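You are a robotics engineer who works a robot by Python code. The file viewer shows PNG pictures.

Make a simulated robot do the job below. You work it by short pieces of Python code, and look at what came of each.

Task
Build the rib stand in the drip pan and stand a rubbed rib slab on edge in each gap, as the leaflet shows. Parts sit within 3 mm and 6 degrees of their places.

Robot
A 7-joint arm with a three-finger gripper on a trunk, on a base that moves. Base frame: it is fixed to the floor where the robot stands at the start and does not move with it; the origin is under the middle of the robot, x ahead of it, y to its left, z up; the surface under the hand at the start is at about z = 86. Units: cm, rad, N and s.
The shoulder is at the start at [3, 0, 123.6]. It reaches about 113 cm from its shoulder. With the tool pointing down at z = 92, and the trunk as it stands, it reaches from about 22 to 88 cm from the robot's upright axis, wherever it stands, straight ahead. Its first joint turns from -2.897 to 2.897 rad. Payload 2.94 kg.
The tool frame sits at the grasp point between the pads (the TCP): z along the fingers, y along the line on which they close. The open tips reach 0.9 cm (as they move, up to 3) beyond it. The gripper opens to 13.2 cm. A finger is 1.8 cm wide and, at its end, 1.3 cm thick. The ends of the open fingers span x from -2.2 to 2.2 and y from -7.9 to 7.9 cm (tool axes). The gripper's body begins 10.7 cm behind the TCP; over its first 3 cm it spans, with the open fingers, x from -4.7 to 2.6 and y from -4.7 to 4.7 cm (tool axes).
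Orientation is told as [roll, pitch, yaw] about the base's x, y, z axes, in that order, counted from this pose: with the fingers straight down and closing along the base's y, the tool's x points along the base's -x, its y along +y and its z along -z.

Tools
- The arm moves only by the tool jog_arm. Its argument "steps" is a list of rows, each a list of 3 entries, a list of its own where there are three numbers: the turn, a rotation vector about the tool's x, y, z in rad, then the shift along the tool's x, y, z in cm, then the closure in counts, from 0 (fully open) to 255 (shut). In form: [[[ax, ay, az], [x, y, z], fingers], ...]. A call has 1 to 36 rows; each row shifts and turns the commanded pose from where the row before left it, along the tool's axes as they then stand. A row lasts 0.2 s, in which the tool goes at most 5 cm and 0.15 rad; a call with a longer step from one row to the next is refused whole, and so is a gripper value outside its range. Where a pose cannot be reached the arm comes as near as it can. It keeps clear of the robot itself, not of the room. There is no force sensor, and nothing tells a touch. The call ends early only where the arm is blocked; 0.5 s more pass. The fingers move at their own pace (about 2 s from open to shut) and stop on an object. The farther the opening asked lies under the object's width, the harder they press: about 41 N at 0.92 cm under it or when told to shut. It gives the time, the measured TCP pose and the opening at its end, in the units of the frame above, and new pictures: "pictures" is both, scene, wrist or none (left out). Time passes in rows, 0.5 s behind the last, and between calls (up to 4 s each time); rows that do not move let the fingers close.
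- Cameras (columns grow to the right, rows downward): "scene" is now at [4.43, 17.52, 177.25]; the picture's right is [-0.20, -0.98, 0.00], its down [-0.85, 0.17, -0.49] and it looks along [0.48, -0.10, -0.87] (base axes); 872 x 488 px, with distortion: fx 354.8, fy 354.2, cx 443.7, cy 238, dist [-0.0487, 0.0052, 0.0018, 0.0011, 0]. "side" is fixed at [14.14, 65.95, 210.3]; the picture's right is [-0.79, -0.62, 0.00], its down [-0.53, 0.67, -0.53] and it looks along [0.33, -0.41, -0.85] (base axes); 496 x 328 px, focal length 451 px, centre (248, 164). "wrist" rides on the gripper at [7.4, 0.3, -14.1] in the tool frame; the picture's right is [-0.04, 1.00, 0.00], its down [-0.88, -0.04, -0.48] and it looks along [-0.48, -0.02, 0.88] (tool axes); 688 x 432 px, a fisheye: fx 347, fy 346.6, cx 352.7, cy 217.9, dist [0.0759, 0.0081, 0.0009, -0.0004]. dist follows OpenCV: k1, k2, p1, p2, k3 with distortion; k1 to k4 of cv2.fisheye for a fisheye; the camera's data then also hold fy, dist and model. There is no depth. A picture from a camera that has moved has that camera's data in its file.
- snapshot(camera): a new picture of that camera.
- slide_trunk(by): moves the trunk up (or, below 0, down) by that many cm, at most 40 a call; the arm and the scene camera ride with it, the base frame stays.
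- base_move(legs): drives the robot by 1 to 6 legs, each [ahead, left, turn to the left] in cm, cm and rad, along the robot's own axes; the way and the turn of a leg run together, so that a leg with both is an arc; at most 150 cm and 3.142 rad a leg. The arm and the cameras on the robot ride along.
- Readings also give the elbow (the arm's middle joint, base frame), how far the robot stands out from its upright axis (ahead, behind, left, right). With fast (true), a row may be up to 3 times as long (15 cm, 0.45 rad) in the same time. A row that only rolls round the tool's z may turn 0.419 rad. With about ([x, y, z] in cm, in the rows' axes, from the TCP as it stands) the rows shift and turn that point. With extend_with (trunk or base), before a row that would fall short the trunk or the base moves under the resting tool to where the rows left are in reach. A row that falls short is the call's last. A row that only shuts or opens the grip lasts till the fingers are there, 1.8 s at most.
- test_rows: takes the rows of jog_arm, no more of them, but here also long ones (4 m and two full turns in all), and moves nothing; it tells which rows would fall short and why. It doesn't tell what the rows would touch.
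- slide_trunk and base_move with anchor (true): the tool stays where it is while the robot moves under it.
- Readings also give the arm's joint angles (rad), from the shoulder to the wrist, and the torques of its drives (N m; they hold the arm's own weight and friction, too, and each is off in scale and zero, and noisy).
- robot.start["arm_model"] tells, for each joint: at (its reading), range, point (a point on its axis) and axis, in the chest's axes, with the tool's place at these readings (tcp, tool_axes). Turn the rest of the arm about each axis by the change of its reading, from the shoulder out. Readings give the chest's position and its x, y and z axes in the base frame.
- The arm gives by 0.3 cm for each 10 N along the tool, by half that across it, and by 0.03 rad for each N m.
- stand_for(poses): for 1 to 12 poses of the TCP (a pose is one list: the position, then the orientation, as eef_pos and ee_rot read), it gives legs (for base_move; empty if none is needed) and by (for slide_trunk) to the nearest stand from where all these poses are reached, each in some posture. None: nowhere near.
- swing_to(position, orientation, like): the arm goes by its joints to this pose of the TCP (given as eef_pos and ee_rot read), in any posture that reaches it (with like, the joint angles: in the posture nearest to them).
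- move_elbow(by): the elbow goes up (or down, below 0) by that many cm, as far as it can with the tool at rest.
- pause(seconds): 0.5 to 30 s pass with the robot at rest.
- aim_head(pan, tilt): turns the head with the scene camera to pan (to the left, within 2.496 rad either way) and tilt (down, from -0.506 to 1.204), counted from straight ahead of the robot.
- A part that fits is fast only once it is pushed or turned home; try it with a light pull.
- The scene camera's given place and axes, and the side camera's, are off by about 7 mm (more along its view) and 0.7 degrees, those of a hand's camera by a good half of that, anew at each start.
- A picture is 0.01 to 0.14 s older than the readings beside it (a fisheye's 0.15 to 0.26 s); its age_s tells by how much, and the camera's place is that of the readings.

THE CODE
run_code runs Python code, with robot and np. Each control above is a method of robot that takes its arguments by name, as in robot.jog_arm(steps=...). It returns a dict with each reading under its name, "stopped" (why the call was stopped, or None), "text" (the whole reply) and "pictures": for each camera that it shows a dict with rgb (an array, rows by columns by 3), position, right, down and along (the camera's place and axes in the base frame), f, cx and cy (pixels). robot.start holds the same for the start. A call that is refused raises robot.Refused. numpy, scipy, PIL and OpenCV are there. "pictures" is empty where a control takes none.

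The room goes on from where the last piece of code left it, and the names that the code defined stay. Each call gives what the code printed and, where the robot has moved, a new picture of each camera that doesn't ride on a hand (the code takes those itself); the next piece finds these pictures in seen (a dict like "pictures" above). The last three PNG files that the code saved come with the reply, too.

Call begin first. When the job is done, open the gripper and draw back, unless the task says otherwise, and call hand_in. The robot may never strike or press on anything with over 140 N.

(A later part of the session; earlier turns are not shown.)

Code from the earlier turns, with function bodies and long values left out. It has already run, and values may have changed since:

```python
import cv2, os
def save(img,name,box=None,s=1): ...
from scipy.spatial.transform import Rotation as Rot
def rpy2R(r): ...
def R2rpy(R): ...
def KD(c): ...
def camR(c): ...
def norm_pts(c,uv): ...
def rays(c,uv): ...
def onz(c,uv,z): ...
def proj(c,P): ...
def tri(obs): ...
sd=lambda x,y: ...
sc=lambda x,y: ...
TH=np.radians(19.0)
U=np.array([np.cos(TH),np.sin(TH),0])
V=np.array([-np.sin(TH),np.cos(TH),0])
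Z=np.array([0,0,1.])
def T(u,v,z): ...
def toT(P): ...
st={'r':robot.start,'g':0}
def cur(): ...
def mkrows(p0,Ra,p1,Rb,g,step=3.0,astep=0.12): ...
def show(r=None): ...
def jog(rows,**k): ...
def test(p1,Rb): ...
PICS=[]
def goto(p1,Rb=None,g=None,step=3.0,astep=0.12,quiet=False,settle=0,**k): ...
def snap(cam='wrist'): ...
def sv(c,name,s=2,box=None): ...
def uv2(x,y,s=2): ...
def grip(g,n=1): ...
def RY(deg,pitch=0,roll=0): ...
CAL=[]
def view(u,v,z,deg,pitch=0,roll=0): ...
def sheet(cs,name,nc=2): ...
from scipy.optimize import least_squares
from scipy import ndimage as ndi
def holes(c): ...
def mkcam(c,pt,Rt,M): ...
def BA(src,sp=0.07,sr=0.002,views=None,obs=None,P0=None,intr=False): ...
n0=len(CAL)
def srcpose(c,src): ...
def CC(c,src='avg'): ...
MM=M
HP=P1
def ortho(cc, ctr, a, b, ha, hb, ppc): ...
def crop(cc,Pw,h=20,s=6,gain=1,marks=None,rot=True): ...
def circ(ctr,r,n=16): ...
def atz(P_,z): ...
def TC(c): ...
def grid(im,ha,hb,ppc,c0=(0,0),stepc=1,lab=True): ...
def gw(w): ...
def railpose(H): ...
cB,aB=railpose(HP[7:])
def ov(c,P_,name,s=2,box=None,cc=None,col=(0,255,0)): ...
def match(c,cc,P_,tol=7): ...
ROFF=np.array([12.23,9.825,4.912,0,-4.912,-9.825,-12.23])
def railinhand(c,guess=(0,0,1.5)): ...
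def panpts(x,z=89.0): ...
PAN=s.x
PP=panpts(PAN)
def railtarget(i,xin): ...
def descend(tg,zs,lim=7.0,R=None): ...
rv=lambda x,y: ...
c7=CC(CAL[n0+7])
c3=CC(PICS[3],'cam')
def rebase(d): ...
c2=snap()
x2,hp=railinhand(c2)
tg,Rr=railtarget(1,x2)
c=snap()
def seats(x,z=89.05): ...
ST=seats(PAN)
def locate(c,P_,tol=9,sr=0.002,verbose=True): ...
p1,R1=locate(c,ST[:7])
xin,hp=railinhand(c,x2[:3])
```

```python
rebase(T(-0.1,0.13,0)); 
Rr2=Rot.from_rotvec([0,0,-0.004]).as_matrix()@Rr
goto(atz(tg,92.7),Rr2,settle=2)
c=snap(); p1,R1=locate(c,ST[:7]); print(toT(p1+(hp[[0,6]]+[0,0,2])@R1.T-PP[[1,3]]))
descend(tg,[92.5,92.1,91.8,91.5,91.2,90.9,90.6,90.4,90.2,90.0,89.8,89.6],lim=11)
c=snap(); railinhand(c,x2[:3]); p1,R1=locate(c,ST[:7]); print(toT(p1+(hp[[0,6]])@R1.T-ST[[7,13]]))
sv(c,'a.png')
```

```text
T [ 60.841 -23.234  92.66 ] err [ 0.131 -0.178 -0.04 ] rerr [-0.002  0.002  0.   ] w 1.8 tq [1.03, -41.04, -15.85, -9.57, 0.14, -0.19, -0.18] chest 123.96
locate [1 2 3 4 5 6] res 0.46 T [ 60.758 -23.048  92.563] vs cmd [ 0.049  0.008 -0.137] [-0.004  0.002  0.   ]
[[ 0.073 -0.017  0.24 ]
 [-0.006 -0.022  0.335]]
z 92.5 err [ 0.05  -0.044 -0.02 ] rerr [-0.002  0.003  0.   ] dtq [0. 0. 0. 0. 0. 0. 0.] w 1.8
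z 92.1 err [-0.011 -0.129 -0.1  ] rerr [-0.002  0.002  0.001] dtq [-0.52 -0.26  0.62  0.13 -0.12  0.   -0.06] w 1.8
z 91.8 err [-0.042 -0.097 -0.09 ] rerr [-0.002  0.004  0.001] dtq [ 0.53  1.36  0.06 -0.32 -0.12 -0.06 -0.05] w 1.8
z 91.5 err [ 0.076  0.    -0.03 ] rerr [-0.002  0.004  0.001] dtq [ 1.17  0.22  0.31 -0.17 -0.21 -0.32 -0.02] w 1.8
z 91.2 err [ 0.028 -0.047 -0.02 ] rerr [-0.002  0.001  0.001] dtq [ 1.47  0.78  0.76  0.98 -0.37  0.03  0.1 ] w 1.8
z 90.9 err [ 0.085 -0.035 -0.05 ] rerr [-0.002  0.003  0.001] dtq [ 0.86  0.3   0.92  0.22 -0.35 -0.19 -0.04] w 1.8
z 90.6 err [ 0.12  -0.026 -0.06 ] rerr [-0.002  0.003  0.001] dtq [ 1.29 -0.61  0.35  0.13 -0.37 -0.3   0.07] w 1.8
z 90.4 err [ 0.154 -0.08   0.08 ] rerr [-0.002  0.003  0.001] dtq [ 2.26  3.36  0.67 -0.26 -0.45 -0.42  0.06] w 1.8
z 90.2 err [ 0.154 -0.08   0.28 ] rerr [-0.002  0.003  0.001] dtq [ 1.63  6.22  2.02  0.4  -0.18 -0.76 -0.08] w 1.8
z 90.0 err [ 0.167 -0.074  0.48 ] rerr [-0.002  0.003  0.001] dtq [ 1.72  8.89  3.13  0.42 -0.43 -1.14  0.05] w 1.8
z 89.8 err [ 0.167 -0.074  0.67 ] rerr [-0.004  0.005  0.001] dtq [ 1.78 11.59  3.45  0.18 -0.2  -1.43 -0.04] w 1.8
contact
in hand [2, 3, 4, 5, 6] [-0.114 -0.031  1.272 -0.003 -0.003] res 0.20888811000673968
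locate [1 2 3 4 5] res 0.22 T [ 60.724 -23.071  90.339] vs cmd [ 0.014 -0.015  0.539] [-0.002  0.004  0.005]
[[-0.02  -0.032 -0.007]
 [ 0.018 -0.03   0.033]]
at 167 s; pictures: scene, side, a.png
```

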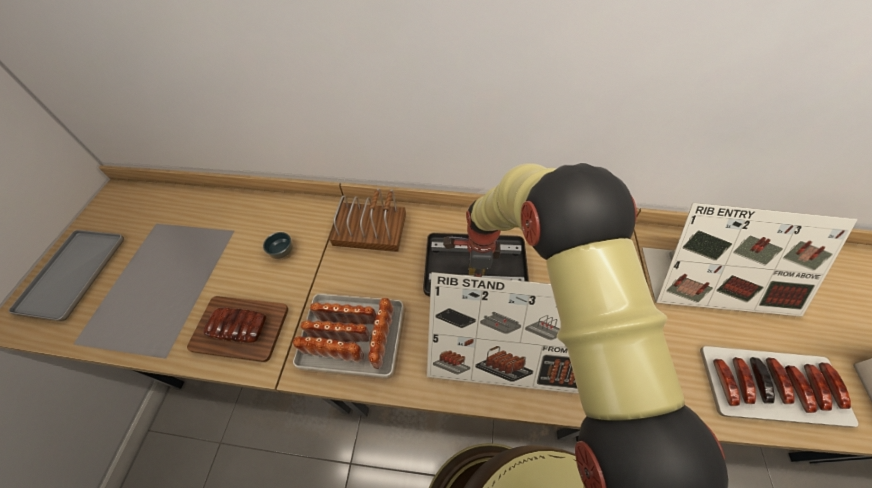

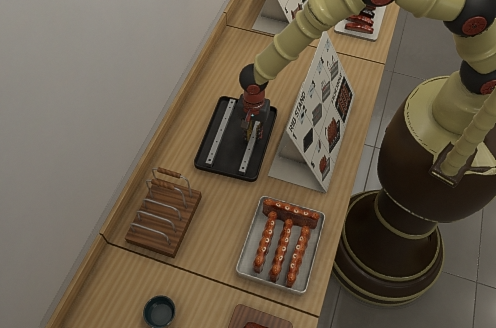

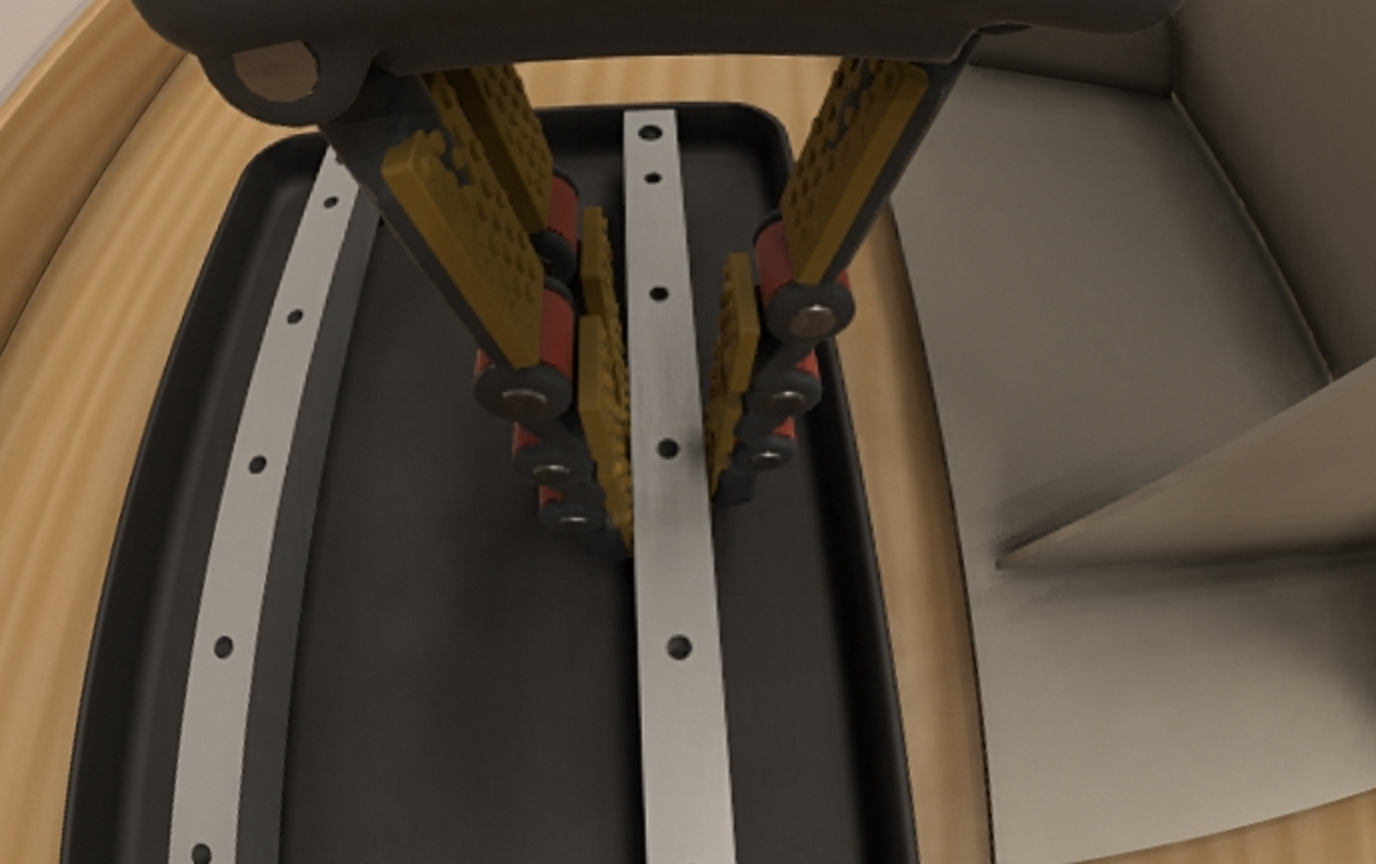

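```python
goto(atz(tg,90.3),step=0.5,settle=1)
grip(gw(4.0))
goto(atz(tg,97),step=2)
goto(T(67,-23,102),g=0)
goto(T(67,-23,102),RY(0))
goto(T(66,-23,121))
d=36*V+1.0*U
r=robot.base_move(legs=[[d[0],d[1],0]]); st['r']=r; print(r['text']); st['cmd']=cur()
r=robot.aim_head(pan=0.1,tilt=0.95); st['r']=r
```

```text
T [ 60.876 -23.13   90.47 ] err [ 0.167 -0.074  0.17 ] rerr [-0.004  0.005  0.001] w 1.8 tq [3.39, -39.35, -13.92, -8.65, -0.09, -1.01, -0.1] chest 123.97
T [ 60.842 -23.107  96.89 ] err [ 0.132 -0.051 -0.11 ] rerr [-0.004  0.005  0.001] w 3.95 tq [1.94, -38.96, -14.51, -9.57, 0.23, -0.23, -0.22] chest 123.93
T [ 67.122 -23.144 101.75 ] err [ 0.122 -0.144 -0.25 ] rerr [-0.004  0.003  0.001] w 13.15 tq [1.54, -42.37, -15.34, -9.91, 0.2, -0.47, -0.27] chest 123.98
T [ 66.997 -22.984 101.87 ] err [-0.003  0.016 -0.13 ] rerr [0.002 0.006 0.001] w 13.15 tq [0.67, -42.15, -15.58, -9.41, 0.34, -0.38, -0.26] chest 123.98
T [ 66.228 -23.037 120.84 ] err [ 0.228 -0.037 -0.16 ] rerr [0.001 0.003 0.002] w 13.15 tq [0.53, -37.88, -16.3, -11.21, 0.28, -0.17, -0.3] chest 123.92
t: 179.7
eef_pos: [59.43, 33.96, 121.02]
ee_rot: [0.002, 0.001, 0.333]
grip_width: 13.15
joint angles: [-0.597, 0.387, 0.251, 1.325, 0.002, 1.171, 0.264]
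joint torques: [0.65, -37.61, -15.78, -11.12, 0.32, -0.22, -0.3]
elbow: [26.09, 10.9, 160.16]
trunk travel left (down, up): [-30.4, 23.6]
robot x, y, heading: [2.14, -2.76, 0.002]
stands out: [63.4, 28.0, 45.9, 27.0]
chest position: [2.68, -2.68, 123.92]
chest axes: [[1.0, -0.001, -0.0046], [0.001, 1.0, -0.0027], [0.0046, 0.0027, 1.0]]
head pan, tilt: [0.449, 0.948]
at 181 s; pictures: scene, side
```

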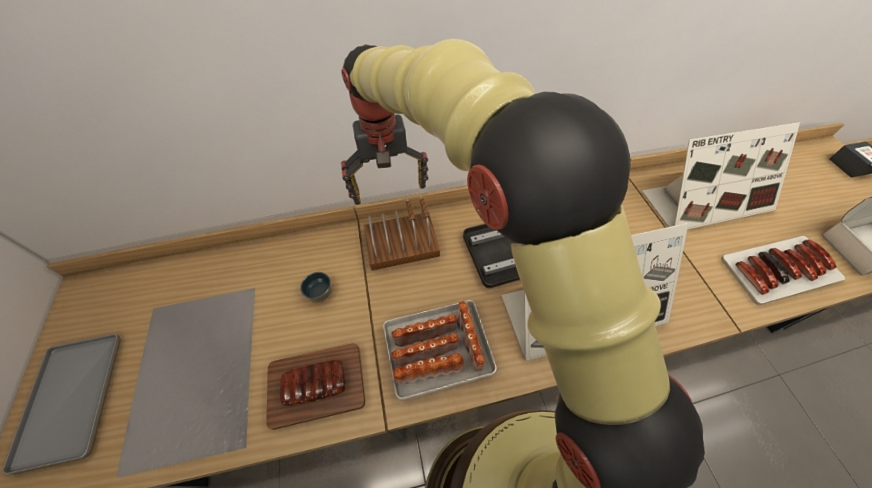

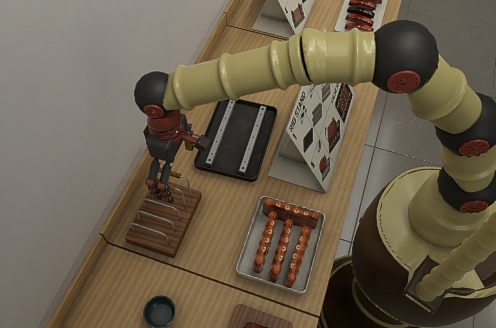

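```python
HV=[]
def hview(u,v,z,deg,pitch=0,roll=0):
    goto(T(u,v,z),RY(deg,pitch,roll),settle=3); c=snap(); HV.append(c); return c
hview(64,11,104,0,-0.2)
hview(62,11,97,0,-0.4)
hview(66,11,106,0,0)
hview(74,11,107,0,0.1)
hview(73,18,108,-90,0)
hview(72,27,102,-90,-0.3)
sheet(HV,'a.png')
```

```text
T [ 64.203  11.166 103.91 ] err [ 0.203  0.166 -0.09 ] rerr [ 0.002 -0.001 -0.002] w 13.15 tq [1.12, -34.07, -15.15, -10.0, 0.24, -0.56, -0.28] chest 123.91
T [62.179 11.186 96.77 ] err [ 0.179  0.186 -0.23 ] rerr [ 0.001 -0.006  0.001] w 13.15 tq [0.74, -31.8, -14.97, -8.09, 0.06, -0.83, -0.24] chest 123.91
T [ 66.097  11.138 105.69 ] err [ 0.097  0.138 -0.31 ] rerr [0.001 0.001 0.001] w 13.15 tq [1.67, -39.16, -15.31, -10.69, 0.3, -0.2, -0.23] chest 123.91
T [ 74.129  11.09  106.93 ] err [ 0.129  0.09  -0.07 ] rerr [-0.001 -0.001 -0.002] w 13.15 tq [1.49, -47.42, -16.21, -10.54, 0.34, -0.15, -0.3] chest 123.95
T [ 72.937  17.825 107.87 ] err [-0.063 -0.175 -0.13 ] rerr [-0.006 -0.003 -0.004] w 13.15 tq [0.74, -45.65, -16.9, -10.83, 0.26, -0.24, -0.35] chest 123.95
T [ 72.188  27.2   101.82 ] err [ 0.188  0.2   -0.18 ] rerr [-0.002  0.002 -0.001] w 13.15 tq [1.53, -51.53, -16.92, -10.7, -0.25, 0.03, -0.3] chest 123.94
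at 193 s; pictures: scene, side, a.png
```

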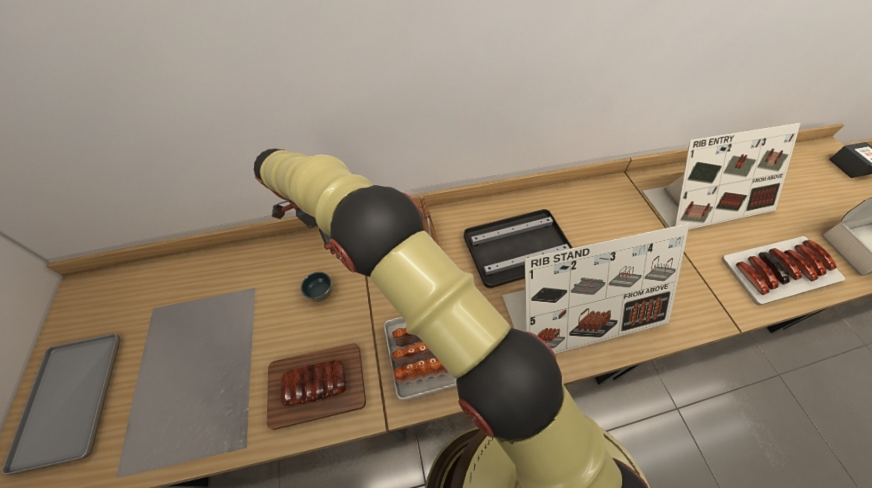

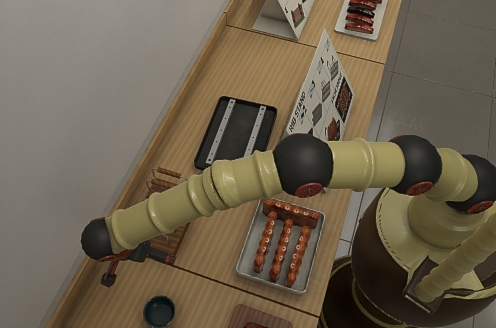

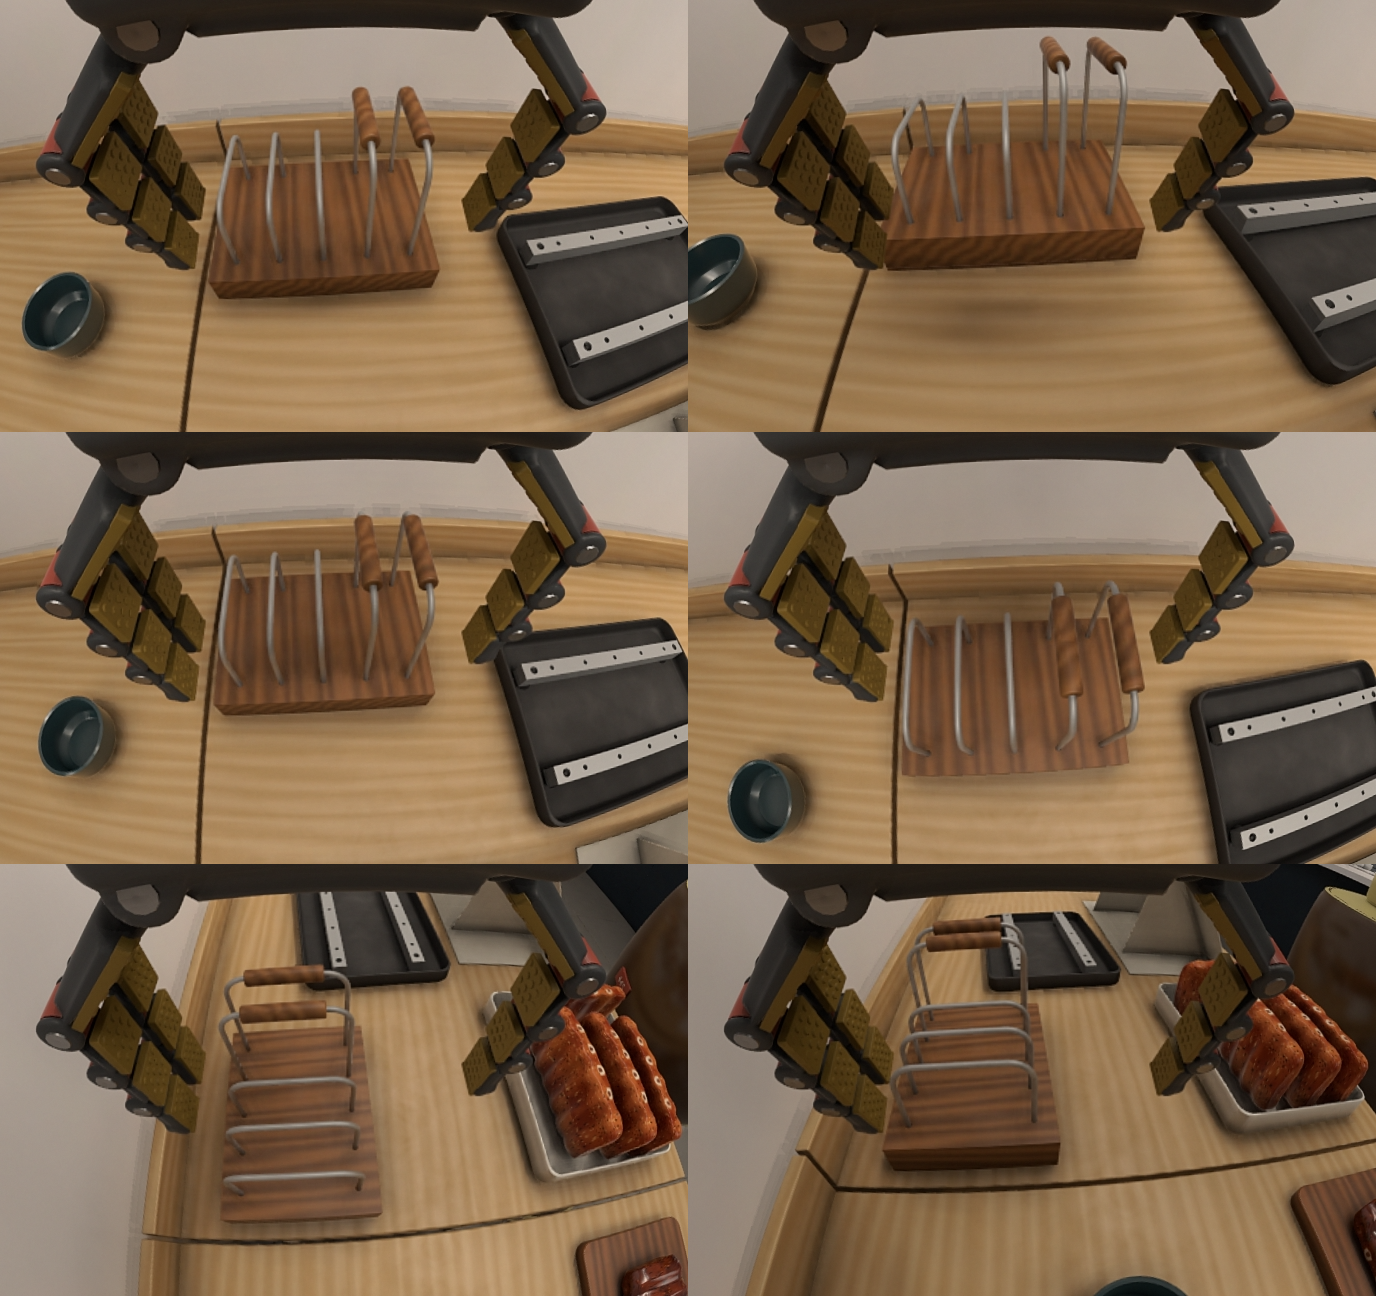

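```python
for c in HV[:4]: 
    try: pp,RR=locate(c,ST,tol=6); print('   vs avg',toT(pp-srcpose(c,'avg')[0]))
    except Exception as e: print(e)
h=[CC(c) for c in HV]
for a,b in[((235,260),(359,325)),((277,259),(356,284)),((323,257),(353,247)),((248,180),(240,328)),((282,177),(241,287))]:
    Pp,res=tri([(h[0],rv(*a)),(h[4],rv(*b))]); print(toT(Pp),np.round(res,1).tolist())
print(toT(onz(h[0],[rv(368,255),rv(411,253),rv(356,174),rv(391,172)],88.8)))
for a,b in[((370,136),(326,146)),((424,135),(323,108))]:
    Pp,res=tri([(h[0],rv(*a)),(h[4],rv(*b))]); print('handle',toT(Pp),np.round(res,1).tolist())
ims=[grid(ortho(h[5],T(76,vv,94),-U,Z,8,8,40),8,8,40,(-76,94)) for vv in(18.5,6.5)]
save(np.hstack(ims),'a.png')
```

```text
locate [ 0  1  2  3  4  5  6  7  8  9 10] res 0.16 T [ 64.107  11.245 103.989] vs cmd [ 0.107  0.245 -0.011] [ 0.003 -0.002 -0.002]
   vs avg [-0.022  0.163  0.046]
locate [0 1 2 3 4 7 8] res 0.19 T [62.049 11.295 96.859] vs cmd [ 0.049  0.295 -0.141] [ 0.001 -0.005  0.004]
   vs avg [-0.099  0.226  0.002]
locate [ 0  1  2  3  4  5  6  7  8  9 10 11] res 0.21 T [ 65.917  11.277 105.778] vs cmd [-0.083  0.277 -0.222] [ 0.001 -0.     0.002]
   vs avg [-0.167  0.191 -0.004]
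locate [ 0  1  2  3  4  5  6  7  8  9 10 11] res 0.21 T [ 74.082  11.328 106.88 ] vs cmd [ 0.082  0.328 -0.12 ] [ 0.    -0.001  0.001]
   vs avg [-0.013  0.319 -0.031]
[70.78  19.941 89.785] [[0.1, -0.1], [0.1, 0.1]]
[70.748 15.994 89.805] [[-0.2, 0.1], [-0.1, -0.2]]
[70.795 11.926 89.615] [[0.9, -0.7], [0.6, 0.9]]
[81.935 19.89  89.118] [[-1.3, 1.0], [-1.1, -1.6]]
[81.903 15.922 89.395] [[-1.6, 1.4], [-1.3, -2.1]]
[[71.357  7.621 88.8  ]
 [71.303  3.488 88.8  ]
 [82.264  7.766 88.8  ]
 [82.392  3.698 88.8  ]]
handle [ 73.138   8.196 101.236] [[1.5, -1.4], [0.7, 1.7]]
handle [ 73.195   4.206 101.279] [[0.4, -0.4], [0.2, 0.5]]
at 193 s; pictures: a.png
```

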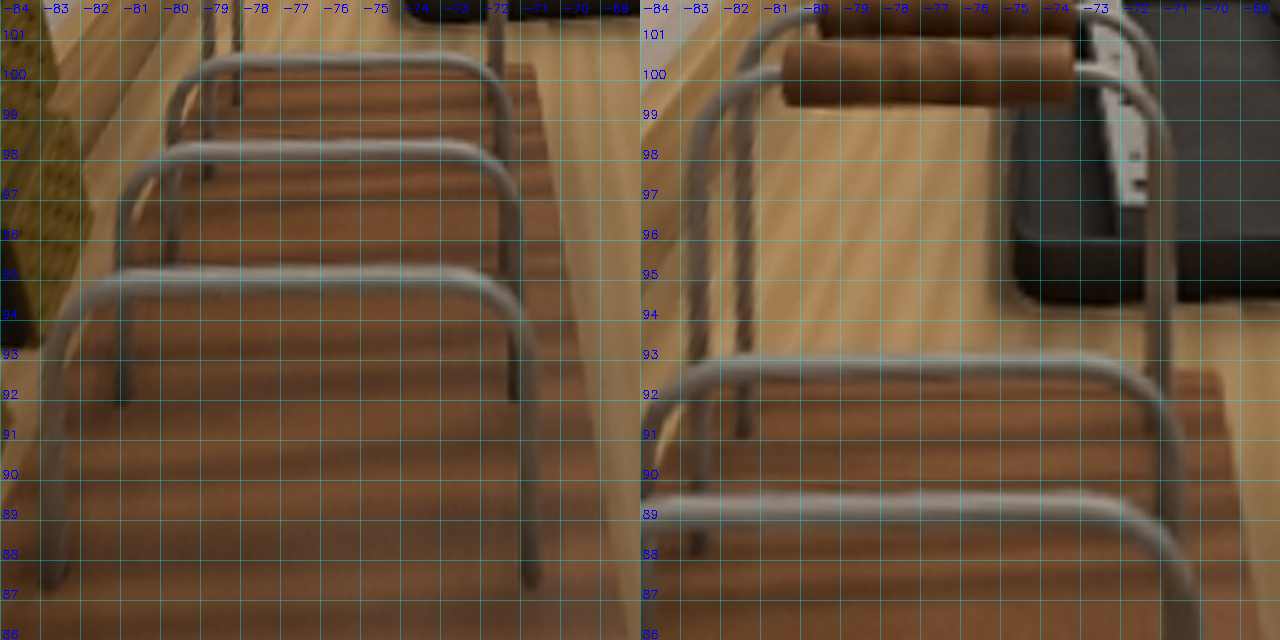

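```python
PAN=PAN+np.array([0.07,-0.22,0]); ST=seats(PAN)
def hoopcurve(L,rc=2.0,Wd=5.51,ds=0.4,skip=0,L0=0):
    # local: x along the bar, z up; origin at the middle of the top bar's axis
    pts=[]
    for sgn in(-1,1):
        seg=[(sgn*Wd,0,-z) for z in np.arange(L,rc,-ds)]
        seg+=[(sgn*(Wd-rc+rc*np.cos(a)),0,-rc+rc*np.sin(a)) for a in np.linspace(0,np.pi/2,8)]
        seg+=[(sgn*x,0,0) for x in np.linspace(Wd-rc-0.3,max(skip,0.2),8)] if skip<Wd-rc-0.3 else []
        pts.append(np.array(seg))
    return pts
def greymap(c):
    im=cv2.GaussianBlur(c['rgb'].astype(np.float32),(0,0),0.5); return (im[...,0]-im[...,2])/(im.mean(2)+3)
def wirepts(cc,segs,half=6,gm=None):
    gm=greymap(cc) if gm is None else gm; out=[]
    s=np.arange(-half-5,half+5.01,0.25)
    for si,sg in enumerate(segs):
        q=proj(cc,sg); tg_=np.gradient(q,axis=0); nn=np.linalg.norm(tg_,axis=1); n=np.c_[-tg_[:,1],tg_[:,0]]/nn[:,None]
        for i in range(len(sg)):
            if nn[i]<1.0 or not(8<q[i,0]<680 and 8<q[i,1]<424): continue
            wexp=0.55*347/np.linalg.norm(sg[i]-cc['position'])
            pr=ndi.map_coordinates(gm,[q[i,1]+s*n[i,1],q[i,0]+s*n[i,0]],order=1)
            m=pr<0.38; lab,k=ndi.label(m); best=None
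            for l in range(1,k+1):
                ii=np.nonzero(lab==l)[0]
                if ii[0]==0 or ii[-1]==len(s)-1: continue
                w_=s[ii[-1]]-s[ii[0]]; ce=(s[ii[-1]]+s[ii[0]])/2
                if 0.5*wexp<w_<1.4*wexp and abs(ce)<half and(best is None or abs(ce)<abs(best[0])): best=(ce,w_/wexp*0.55)
            if best: out.append((si,i,q[i]+best[0]*n[i],n[i],best[1]))
    return out
def hoopW(x,L,skip=0):
    R=Rot.from_euler('xyz',[x[4],x[5],TH+x[3]]).as_matrix()
    return [T(*x[:3])+sg@R.T for sg in hoopcurve(L,x[6],x[7],skip=skip)]
def fithoop(cams,x0,L,skip=0,free=(0,1,2,3,4,5,6,7)):
    x=np.array(x0,float); free=list(free); gms=[greymap(cc) for cc in cams]
    for half in(7,4,3):
        nz=len(hoopW(x,L,skip)[0])
        ob=[wirepts(cc,hoopW(x,L,skip),half,gm) for cc,gm in zip(cams,gms)]
        rc0=x[6]
        def f(y):
            xx=x.copy(); xx[free]=y; R=Rot.from_euler('xyz',[xx[4],xx[5],TH+xx[3]]).as_matrix()
            loc=hoopcurve(L,rc0,xx[7],skip=skip)
            if abs(xx[6]-rc0)>0:
                for sg,sgn in zip(loc,(-1,1)):
                    k0=len(np.arange(L,rc0,-0.4)); a=np.linspace(0,np.pi/2,8); rc=xx[6]
                    sg[k0:k0+8,0]=sgn*(xx[7]-rc+rc*np.cos(a)); sg[k0:k0+8,2]=-rc+rc*np.sin(a)
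            sgs=[T(*xx[:3])+sg@R.T for sg in loc]; r=[]
            for cc,o in zip(cams,ob):
                qs=[proj(cc,sg) for sg in sgs]; r+=[(qs[a][i]-q)@n for a,i,q,n,w_ in o]
            return np.array(r)
        s=least_squares(f,x[free],loss='cauchy',f_scale=0.7); x[free]=s.x
    print(x,'n',[len(o) for o in ob],'med',np.median(np.abs(s.fun)).round(2),'dia',np.median([w_[4] for o in ob for w_ in o]).round(2))
    return x
HX=[]
for vv,zt in[(19.9,96.3),(15.9,96.3),(11.9,96.3),(7.9,101.3),(3.9,101.3)]:
    HX.append(fithoop(h,[76.4,vv,zt,0,0,0,2.0,5.51],zt-89.8,skip=0 if zt<100 else 4))
ims=[]
for c,cc in zip(HV,h):
    Pw=np.vstack([np.vstack(hoopW(x,x[2]-89.5)) for x in HX]); im=cv2.resize(np.rot90(c['rgb'],2).copy(),None,fx=2,fy=2,interpolation=cv2.INTER_CUBIC)
    for q in proj(cc,Pw): cv2.circle(im,(int(round((687.5-q[0])*2-0.5)),int(round((431.5-q[1])*2-0.5))),1,(0,255,0),-1)
    ims.append(im[60:720,380:940])
save(np.vstack([np.hstack(ims[:2]),np.hstack(ims[4:])]),'a.png')
```

```text
[76.35  19.878 96.332  0.007 -0.053 -0.001  2.421  5.781] n [26, 17, 25, 27, 26, 25] med 0.5 dia 0.47
Traceback (most recent call last):
  File "code32", line 56, in <module>
    HX.append(fithoop(h,[76.4,vv,zt,0,0,0,2.0,5.51],zt-89.8,skip=0 if zt<100 else 4))
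              ~~~~~~~^^^^^^^^^^^^^^^^^^^^^^^^^^^^^^^^^^^^^^^^^^^^^^^^^^^^^^^^^^^^^^^
  File "code32", line 51, in fithoop
    s=least_squares(f,x[free],loss='cauchy',f_scale=0.7); x[free]=s.x
  File "code32", line 49, in f
    qs=[proj(cc,sg) for sg in sgs]; r+=[(qs[a][i]-q)@n for a,i,q,n,w_ in o]
                                         ~~~~~^^^
IndexError: index 20 is out of bounds for axis 0 with size 20
at 193 s; pictures: none, as the robot has not moved
```

```python
ims=[]
for k in(0,1,4,5):
    gm=np.rot90(greymap(h[k]),2)[30:360,190:470]
    ims.append(cv2.applyColorMap(cv2.resize(np.clip(gm*255,0,255).astype(np.uint8),None,fx=2,fy=2),cv2.COLORMAP_JET)[...,::-1])
save(np.vstack([np.hstack(ims[:2]),np.hstack(ims[2:])]).copy(),'a.png')
gm=np.rot90(greymap(h[0]),2); print(gm[200,262:282].round(2)); print(gm[245,312:332].round(2))
gm=np.rot90(greymap(h[5]),2); print(gm[240,205:225].round(2)); print(gm[192:212,280].round(2))
```

```text
[0.85 0.82 0.67 0.42 0.22 0.13 0.1  0.11 0.19 0.34 0.55 0.77 0.87 0.89 0.86 0.84 0.82 0.81 0.79 0.79]
[0.8  0.78 0.78 0.78 0.79 0.77 0.75 0.7  0.56 0.47 0.42 0.44 0.48 0.55 0.67 0.77 0.8  0.77 0.78 0.79]
[0.82 0.87 0.82 0.73 0.63 0.59 0.53 0.52 0.51 0.51 0.62 0.76 0.84 0.85 0.84 0.83 0.83 0.84 0.86 0.84]
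[0.88 0.89 0.91 0.89 0.74 0.38 0.19 0.14 0.16 0.21 0.3  0.44 0.63 0.73 0.81 0.86 0.86 0.84 0.84 0.86]
at 193 s; pictures: a.png
```

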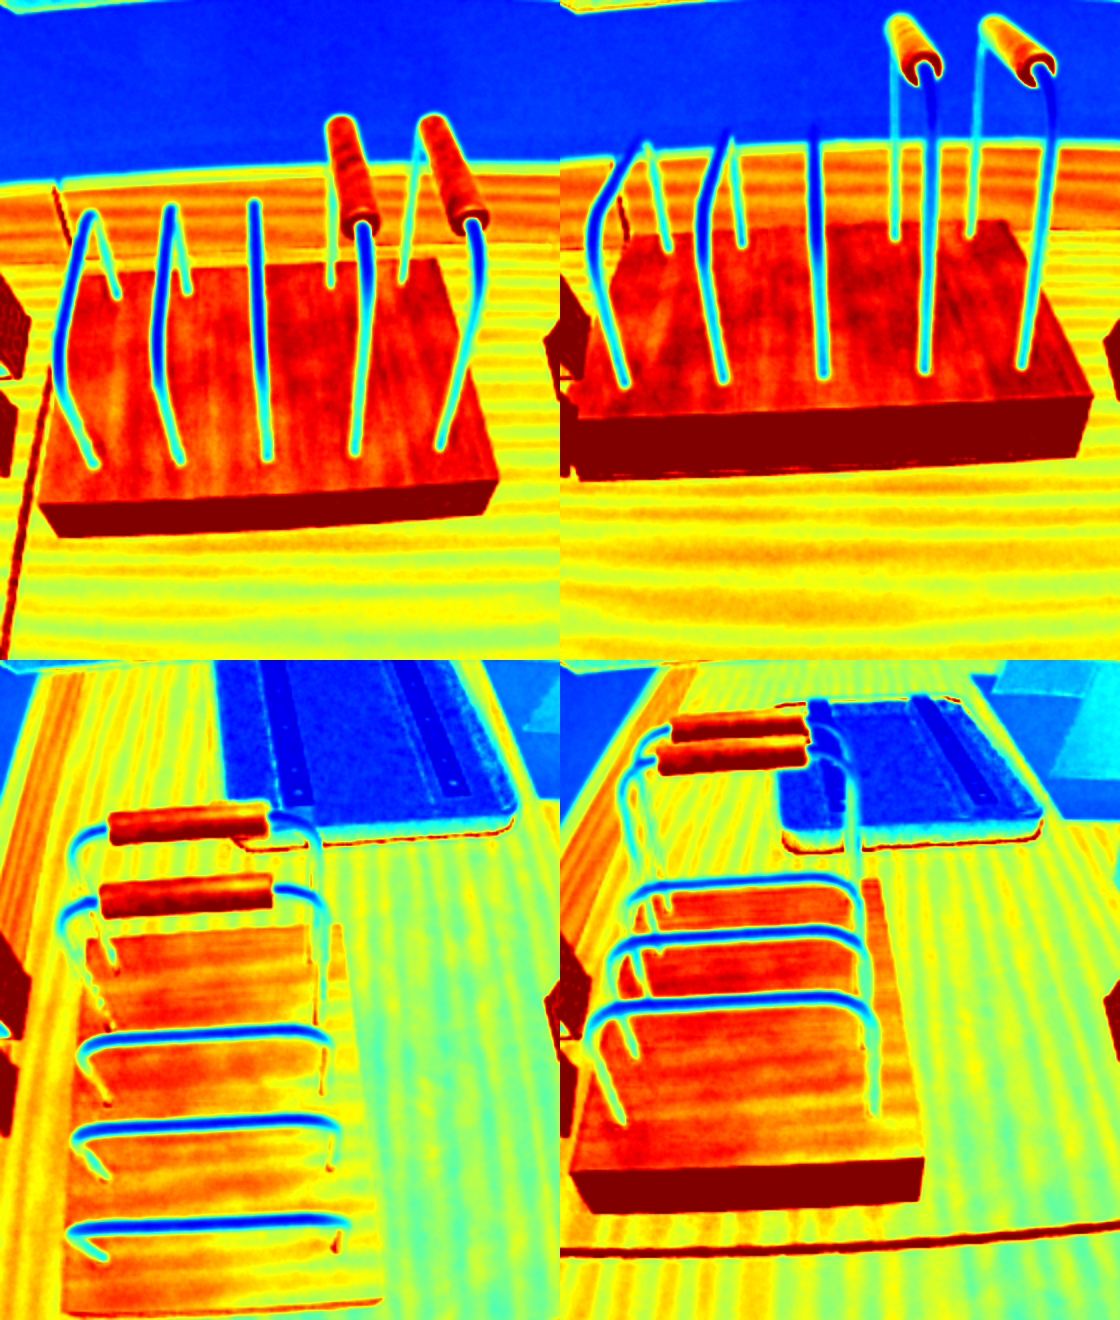

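```python
def hoopcurve(L,rc=2.0,Wd=5.51,skip=0,nl=12):
    pts=[]
    for sgn in(-1,1):
        seg=[(sgn*Wd,0,-z) for z in np.linspace(L,rc+0.3,nl)]
        seg+=[(sgn*(Wd-rc+rc*np.cos(a)),0,-rc+rc*np.sin(a)) for a in np.linspace(0,np.pi/2 if not skip else 1.1,8)]
        if not skip: seg+=[(sgn*x,0,0) for x in np.linspace(Wd-rc-0.3,0.2,8)]
        pts.append(np.array(seg))
    return pts
def wirepts(cc,segs,half=6,gm=None,mind=0.17):
    gm=greymap(cc) if gm is None else gm; out=[]
    s=np.arange(-half-12,half+12.01,0.25)
    for si,sg in enumerate(segs):
        q=proj(cc,sg); tg_=np.gradient(q,axis=0); nn=np.linalg.norm(tg_,axis=1); n=np.c_[-tg_[:,1],tg_[:,0]]/nn[:,None]
        for i in range(len(sg)):
            if nn[i]<1.0 or not(8<q[i,0]<680 and 8<q[i,1]<424): continue
            wexp=0.55*347/np.linalg.norm(sg[i]-cc['position'])
            pr=ndi.map_coordinates(gm,[q[i,1]+s*n[i,1],q[i,0]+s*n[i,0]],order=1)
            sm=ndi.uniform_filter1d(pr,max(3,int(wexp*2))); ii=np.nonzero(np.abs(s)<=half)[0]; k=ii[sm[ii].argmin()]
            o=int((wexp*0.6+1.5)*4)
            if k-o<0 or k+o>=len(s): continue
            lo,l,r_=sm[k],pr[k-o],pr[k+o]
            if min(l,r_)-lo<mind: continue
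            a=k; b=k
            while pr[a]<(l+lo)/2: a-=1
            while pr[b]<(r_+lo)/2: b+=1
            w_=s[b]-s[a]-0.25
            if 0.6*wexp<w_<1.45*wexp: out.append((si,i,q[i]+(s[a]+s[b])/2*n[i],n[i],w_/wexp*0.55))
    return out
def hoopW(x,L,skip=0):
    R=Rot.from_euler('xyz',[x[4],x[5],TH+x[3]]).as_matrix()
    return [T(*x[:3])+sg@R.T for sg in hoopcurve(L,x[6],x[7],skip=skip)]
def fithoop(cams,x0,L,skip=0,free=(0,1,2,3,4,5,6,7)):
    x=np.array(x0,float); free=list(free); gms=[greymap(cc) for cc in cams]
    for half in(6,4,3):
        ob=[wirepts(cc,hoopW(x,L,skip),half,gm) for cc,gm in zip(cams,gms)]
        def f(y):
            xx=x.copy(); xx[free]=y; sgs=hoopW(xx,L,skip); r=[]
            for cc,o in zip(cams,ob):
                qs=[proj(cc,sg) for sg in sgs]; r+=[(qs[a][i]-q)@n for a,i,q,n,w_ in o]
            return np.array(r)
        s=least_squares(f,x[free],loss='cauchy',f_scale=0.7); x[free]=s.x
    print(x,'n',[len(o) for o in ob],'med',np.median(np.abs(s.fun)).round(2),'dia',np.median([w_[4] for o in ob for w_ in o]).round(2))
    return x
h=[]
for i,c in enumerate(HV):
    if i<4: h.append(mkcam(c,*locate(c,ST,tol=6,verbose=False),MM))
    else: h.append(CC(c))
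HX=[]
for vv,zt in[(19.9,96.3),(15.9,96.3),(11.9,96.3),(7.9,101.3),(3.9,101.3)]:
    HX.append(fithoop(h,[76.4,vv,zt,0,0,0,2.0,5.51],zt-89.8,skip=0 if zt<100 else 4))
ims=[]
for c,cc in zip(HV,h):
    Pw=np.vstack([np.vstack(hoopW(x,x[2]-89.5)) for x in HX]); im=cv2.resize(np.rot90(c['rgb'],2).copy(),None,fx=2,fy=2,interpolation=cv2.INTER_CUBIC)
    for q in proj(cc,Pw): cv2.circle(im,(int(round((687.5-q[0])*2-0.5)),int(round((431.5-q[1])*2-0.5))),1,(0,255,0),-1)
    ims.append(im[60:720,380:940])
save(np.vstack([np.hstack(ims[:2]),np.hstack(ims[4:])]),'a.png')
```

```text
[76.376 19.918 96.349  0.011 -0.006  0.003  2.006  5.533] n [51, 43, 49, 52, 36, 45] med 0.25 dia 0.52
[76.37  15.888 96.337  0.007 -0.004 -0.     1.887  5.465] n [49, 44, 49, 37, 39, 44] med 0.21 dia 0.52
[76.45  11.868 96.344  0.014  0.005  0.006  1.963  5.519] n [54, 47, 54, 42, 33, 45] med 0.21 dia 0.55
[ 76.553   8.04  101.007   0.009  -0.015   0.013   2.141   5.546] n [28, 20, 25, 32, 12, 18] med 0.15 dia 0.49
[ 76.544   3.997 100.798   0.004  -0.014   0.006   1.859   5.55 ] n [28, 19, 25, 29, 13, 8] med 0.15 dia 0.46
at 193 s; pictures: a.png
```

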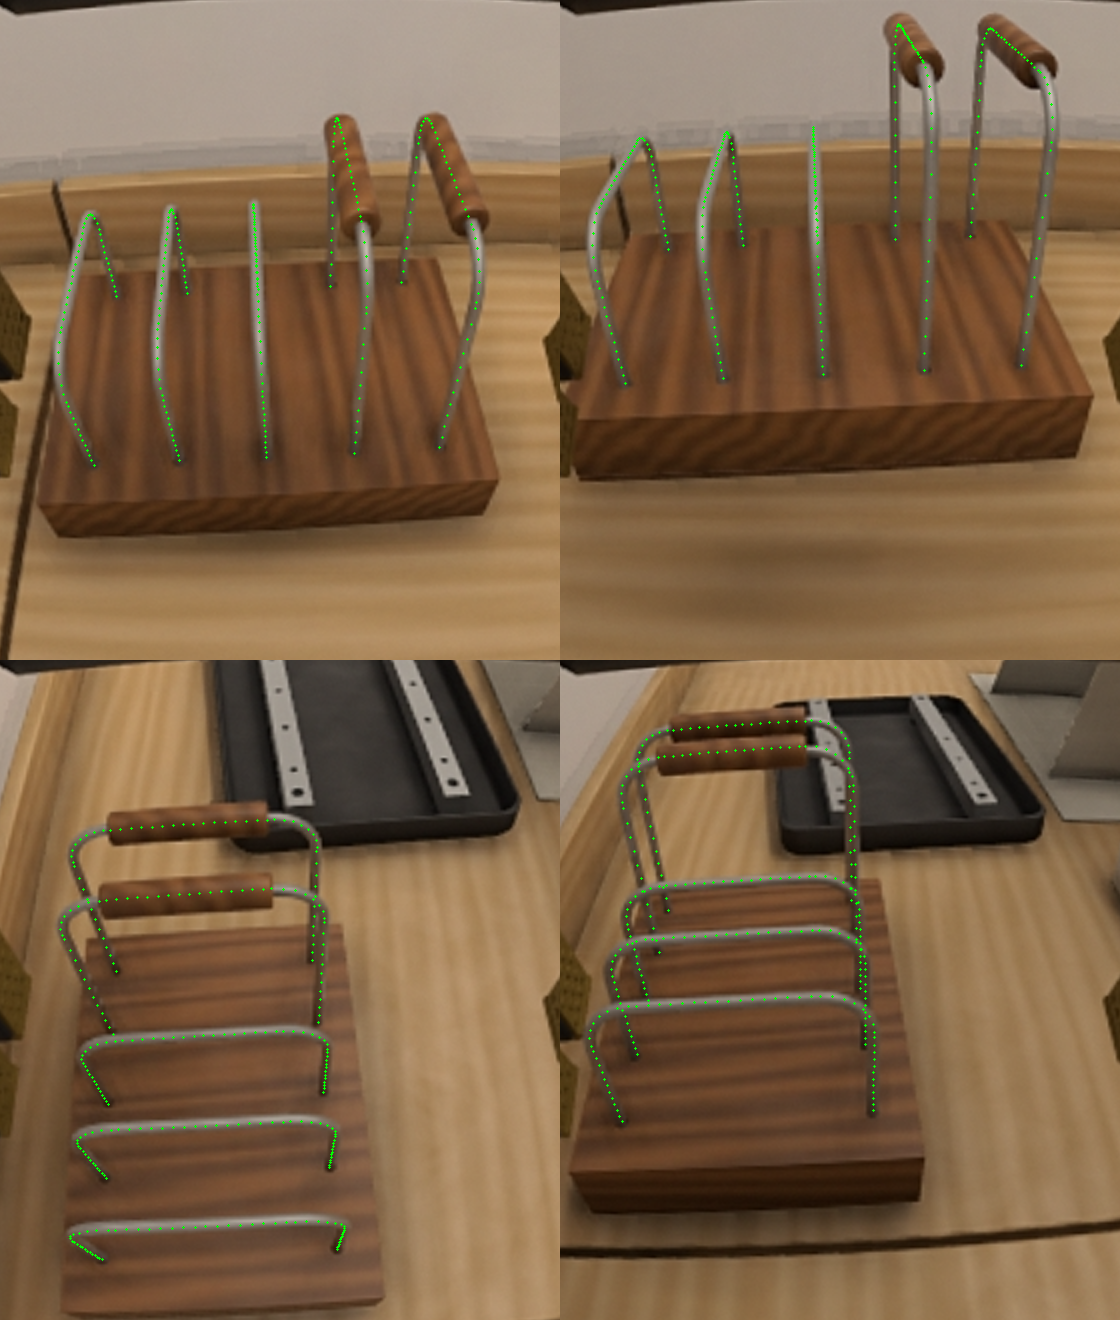

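```python
HC=[T(76.38,19.9,96.35),T(76.41,15.9,96.35),T(76.45,11.9,96.35),T(76.5,7.95,100.9),T(76.53,3.95,100.9)]; aH=np.degrees(0.009)
rebase(T(0.1,0.08,-0.15))
goto(T(73,24,106),RY(-90))
goto(T(74,20,106),RY(0),g=gw(2.6))
goto(atz(HC[0],101),RY(aH),settle=3)
c=snap()
try: locate(c,ST,tol=6)
except Exception as e: print(e)
x=fithoop([CC(c)],np.r_[toT(HC[0]),0.009,0,0,2,5.51],6.5,free=(1,3))
x=fithoop([CC(c)],np.r_[toT(HC[1]),0.009,0,0,2,5.51],6.5,free=(1,3))
ov(c,np.vstack(hoopW(np.r_[toT(HC[0]),0.009,0,0,2,5.51],6.8)),'a.png')
```

```text
T [ 73.131  24.009 106.05 ] err [0.131 0.009 0.05 ] rerr [ 0.    -0.004  0.001] w 13.15 tq [0.79, -46.95, -16.69, -10.16, 0.15, -0.45, -0.2] chest 123.98
T [ 74.125  19.954 106.   ] err [ 0.125 -0.046  0.   ] rerr [-0.004  0.003 -0.005] w 2.6 tq [1.49, -47.43, -16.71, -10.96, 0.19, -0.34, -0.15] chest 123.98
T [ 76.478  19.969 100.96 ] err [ 0.098  0.069 -0.04 ] rerr [-0.003  0.005 -0.003] w 2.6 tq [1.07, -49.37, -17.31, -10.81, 0.24, -0.2, -0.26] chest 124.03
locate [0 1 7] res 0.21 T [ 76.049  19.951 100.984] vs cmd [-0.331  0.051 -0.016] [-0.002  0.005  0.008]
[76.38  19.961 96.35   0.005  0.     0.     2.     5.51 ] n [42] med 0.24 dia 0.53
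[76.41  15.95  96.35   0.006  0.     0.     2.     5.51 ] n [29] med 0.13 dia 0.49
at 200 s; pictures: scene, side, a.png
```

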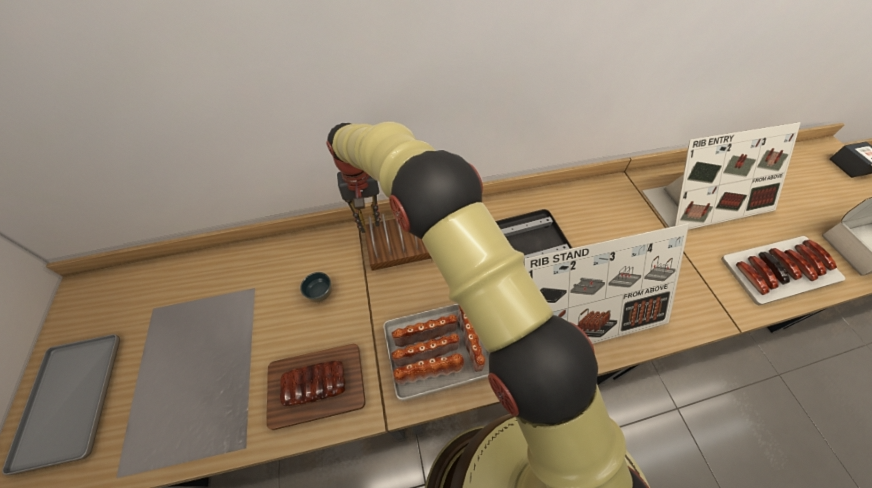

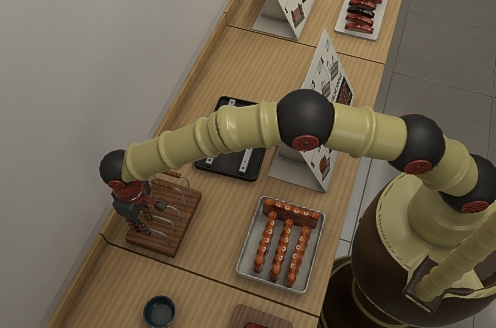

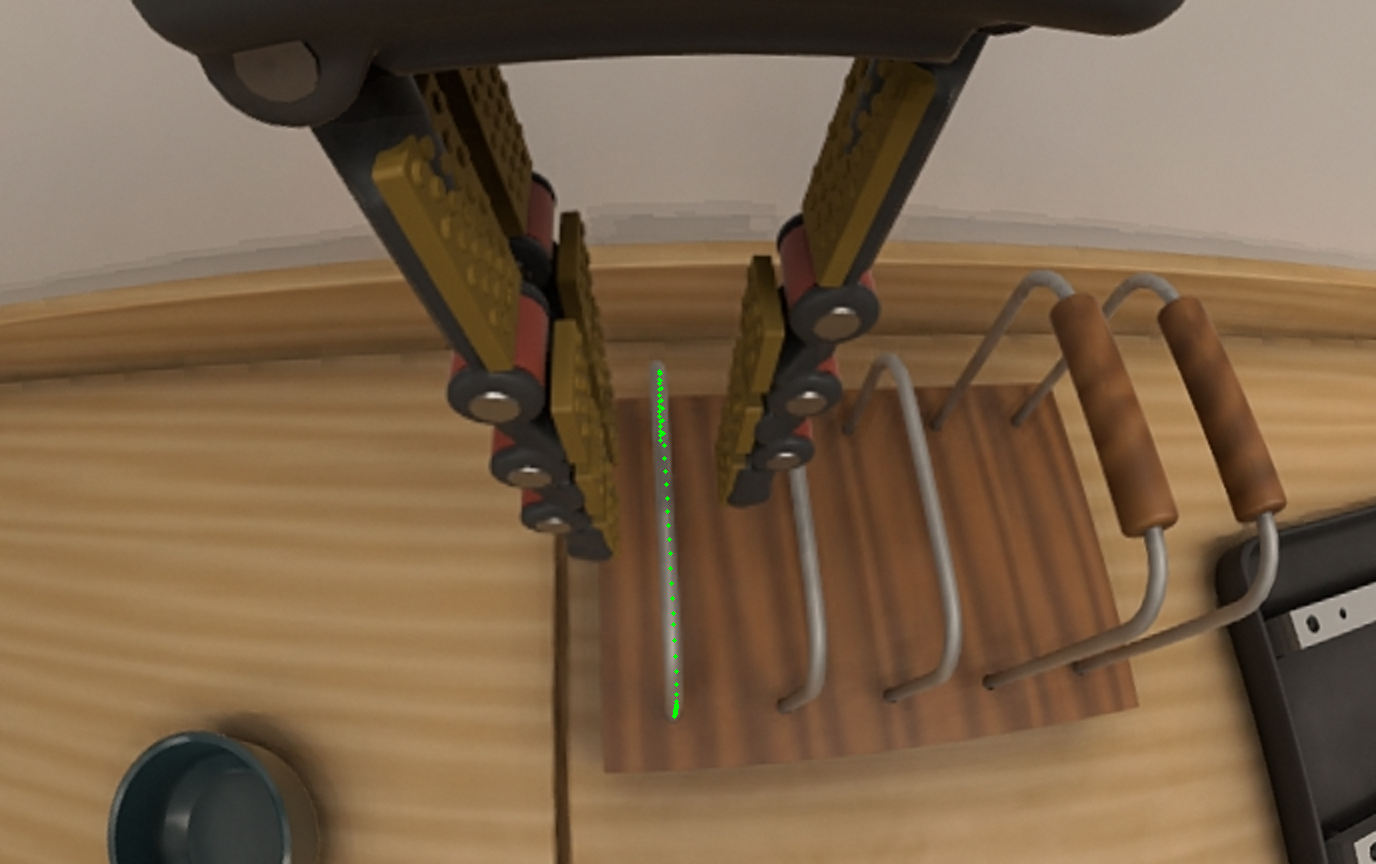

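```python
PIT=-0.2; GZ=1.5
def hoop_tcp(bar,R): return bar-R@np.array([0,0,GZ])
Rg=RY(aH-0.1,PIT)
goto(hoop_tcp(HC[0]+3*Z,Rg),Rg,settle=1)
goto(hoop_tcp(HC[0],Rg),Rg,step=1,settle=3)
c=snap()
def hoop_vs_tool(c,k,ks=None):
    cc=CC(c); pt,Rt=srcpose(c,'avg')
    x=fithoop([cc],np.r_[toT(HC[k]),0.009,0,0,2,5.51],HC[k][2]-89.8,free=(1,3),skip=0 if k<3 else 4)
    loc=Rt.T@(T(*x[:3])-pt); yaw=x[3]-(R2rpy(Rt)[2]-TH); print('bar in tool',loc,'yaw',yaw); return loc,yaw
loc,yaw=hoop_vs_tool(c,0)
ov(c,np.vstack(hoopW(np.r_[toT(HC[0]),0.009,0,0,2,5.51],6.8)),'a.png')
```

```text
T [ 76.048  19.98  100.77 ] err [-0.034  0.082 -0.05 ] rerr [-0.004 -0.002 -0.004] w 2.6 tq [1.11, -46.53, -16.81, -9.98, 0.11, -0.69, -0.25] chest 124.03
T [76.004 19.974 97.88 ] err [-0.078  0.076  0.06 ] rerr [-0.004 -0.001 -0.004] w 2.6 tq [1.25, -46.49, -17.29, -10.13, 0.22, -0.72, -0.25] chest 123.96
[76.38  19.819 96.35   0.005  0.     0.     2.     5.51 ] n [55] med 0.26 dia 0.53
bar in tool [-0.026 -0.095  1.532] yaw 0.0003697664118456085
at 202 s; pictures: scene, side, a.png
```

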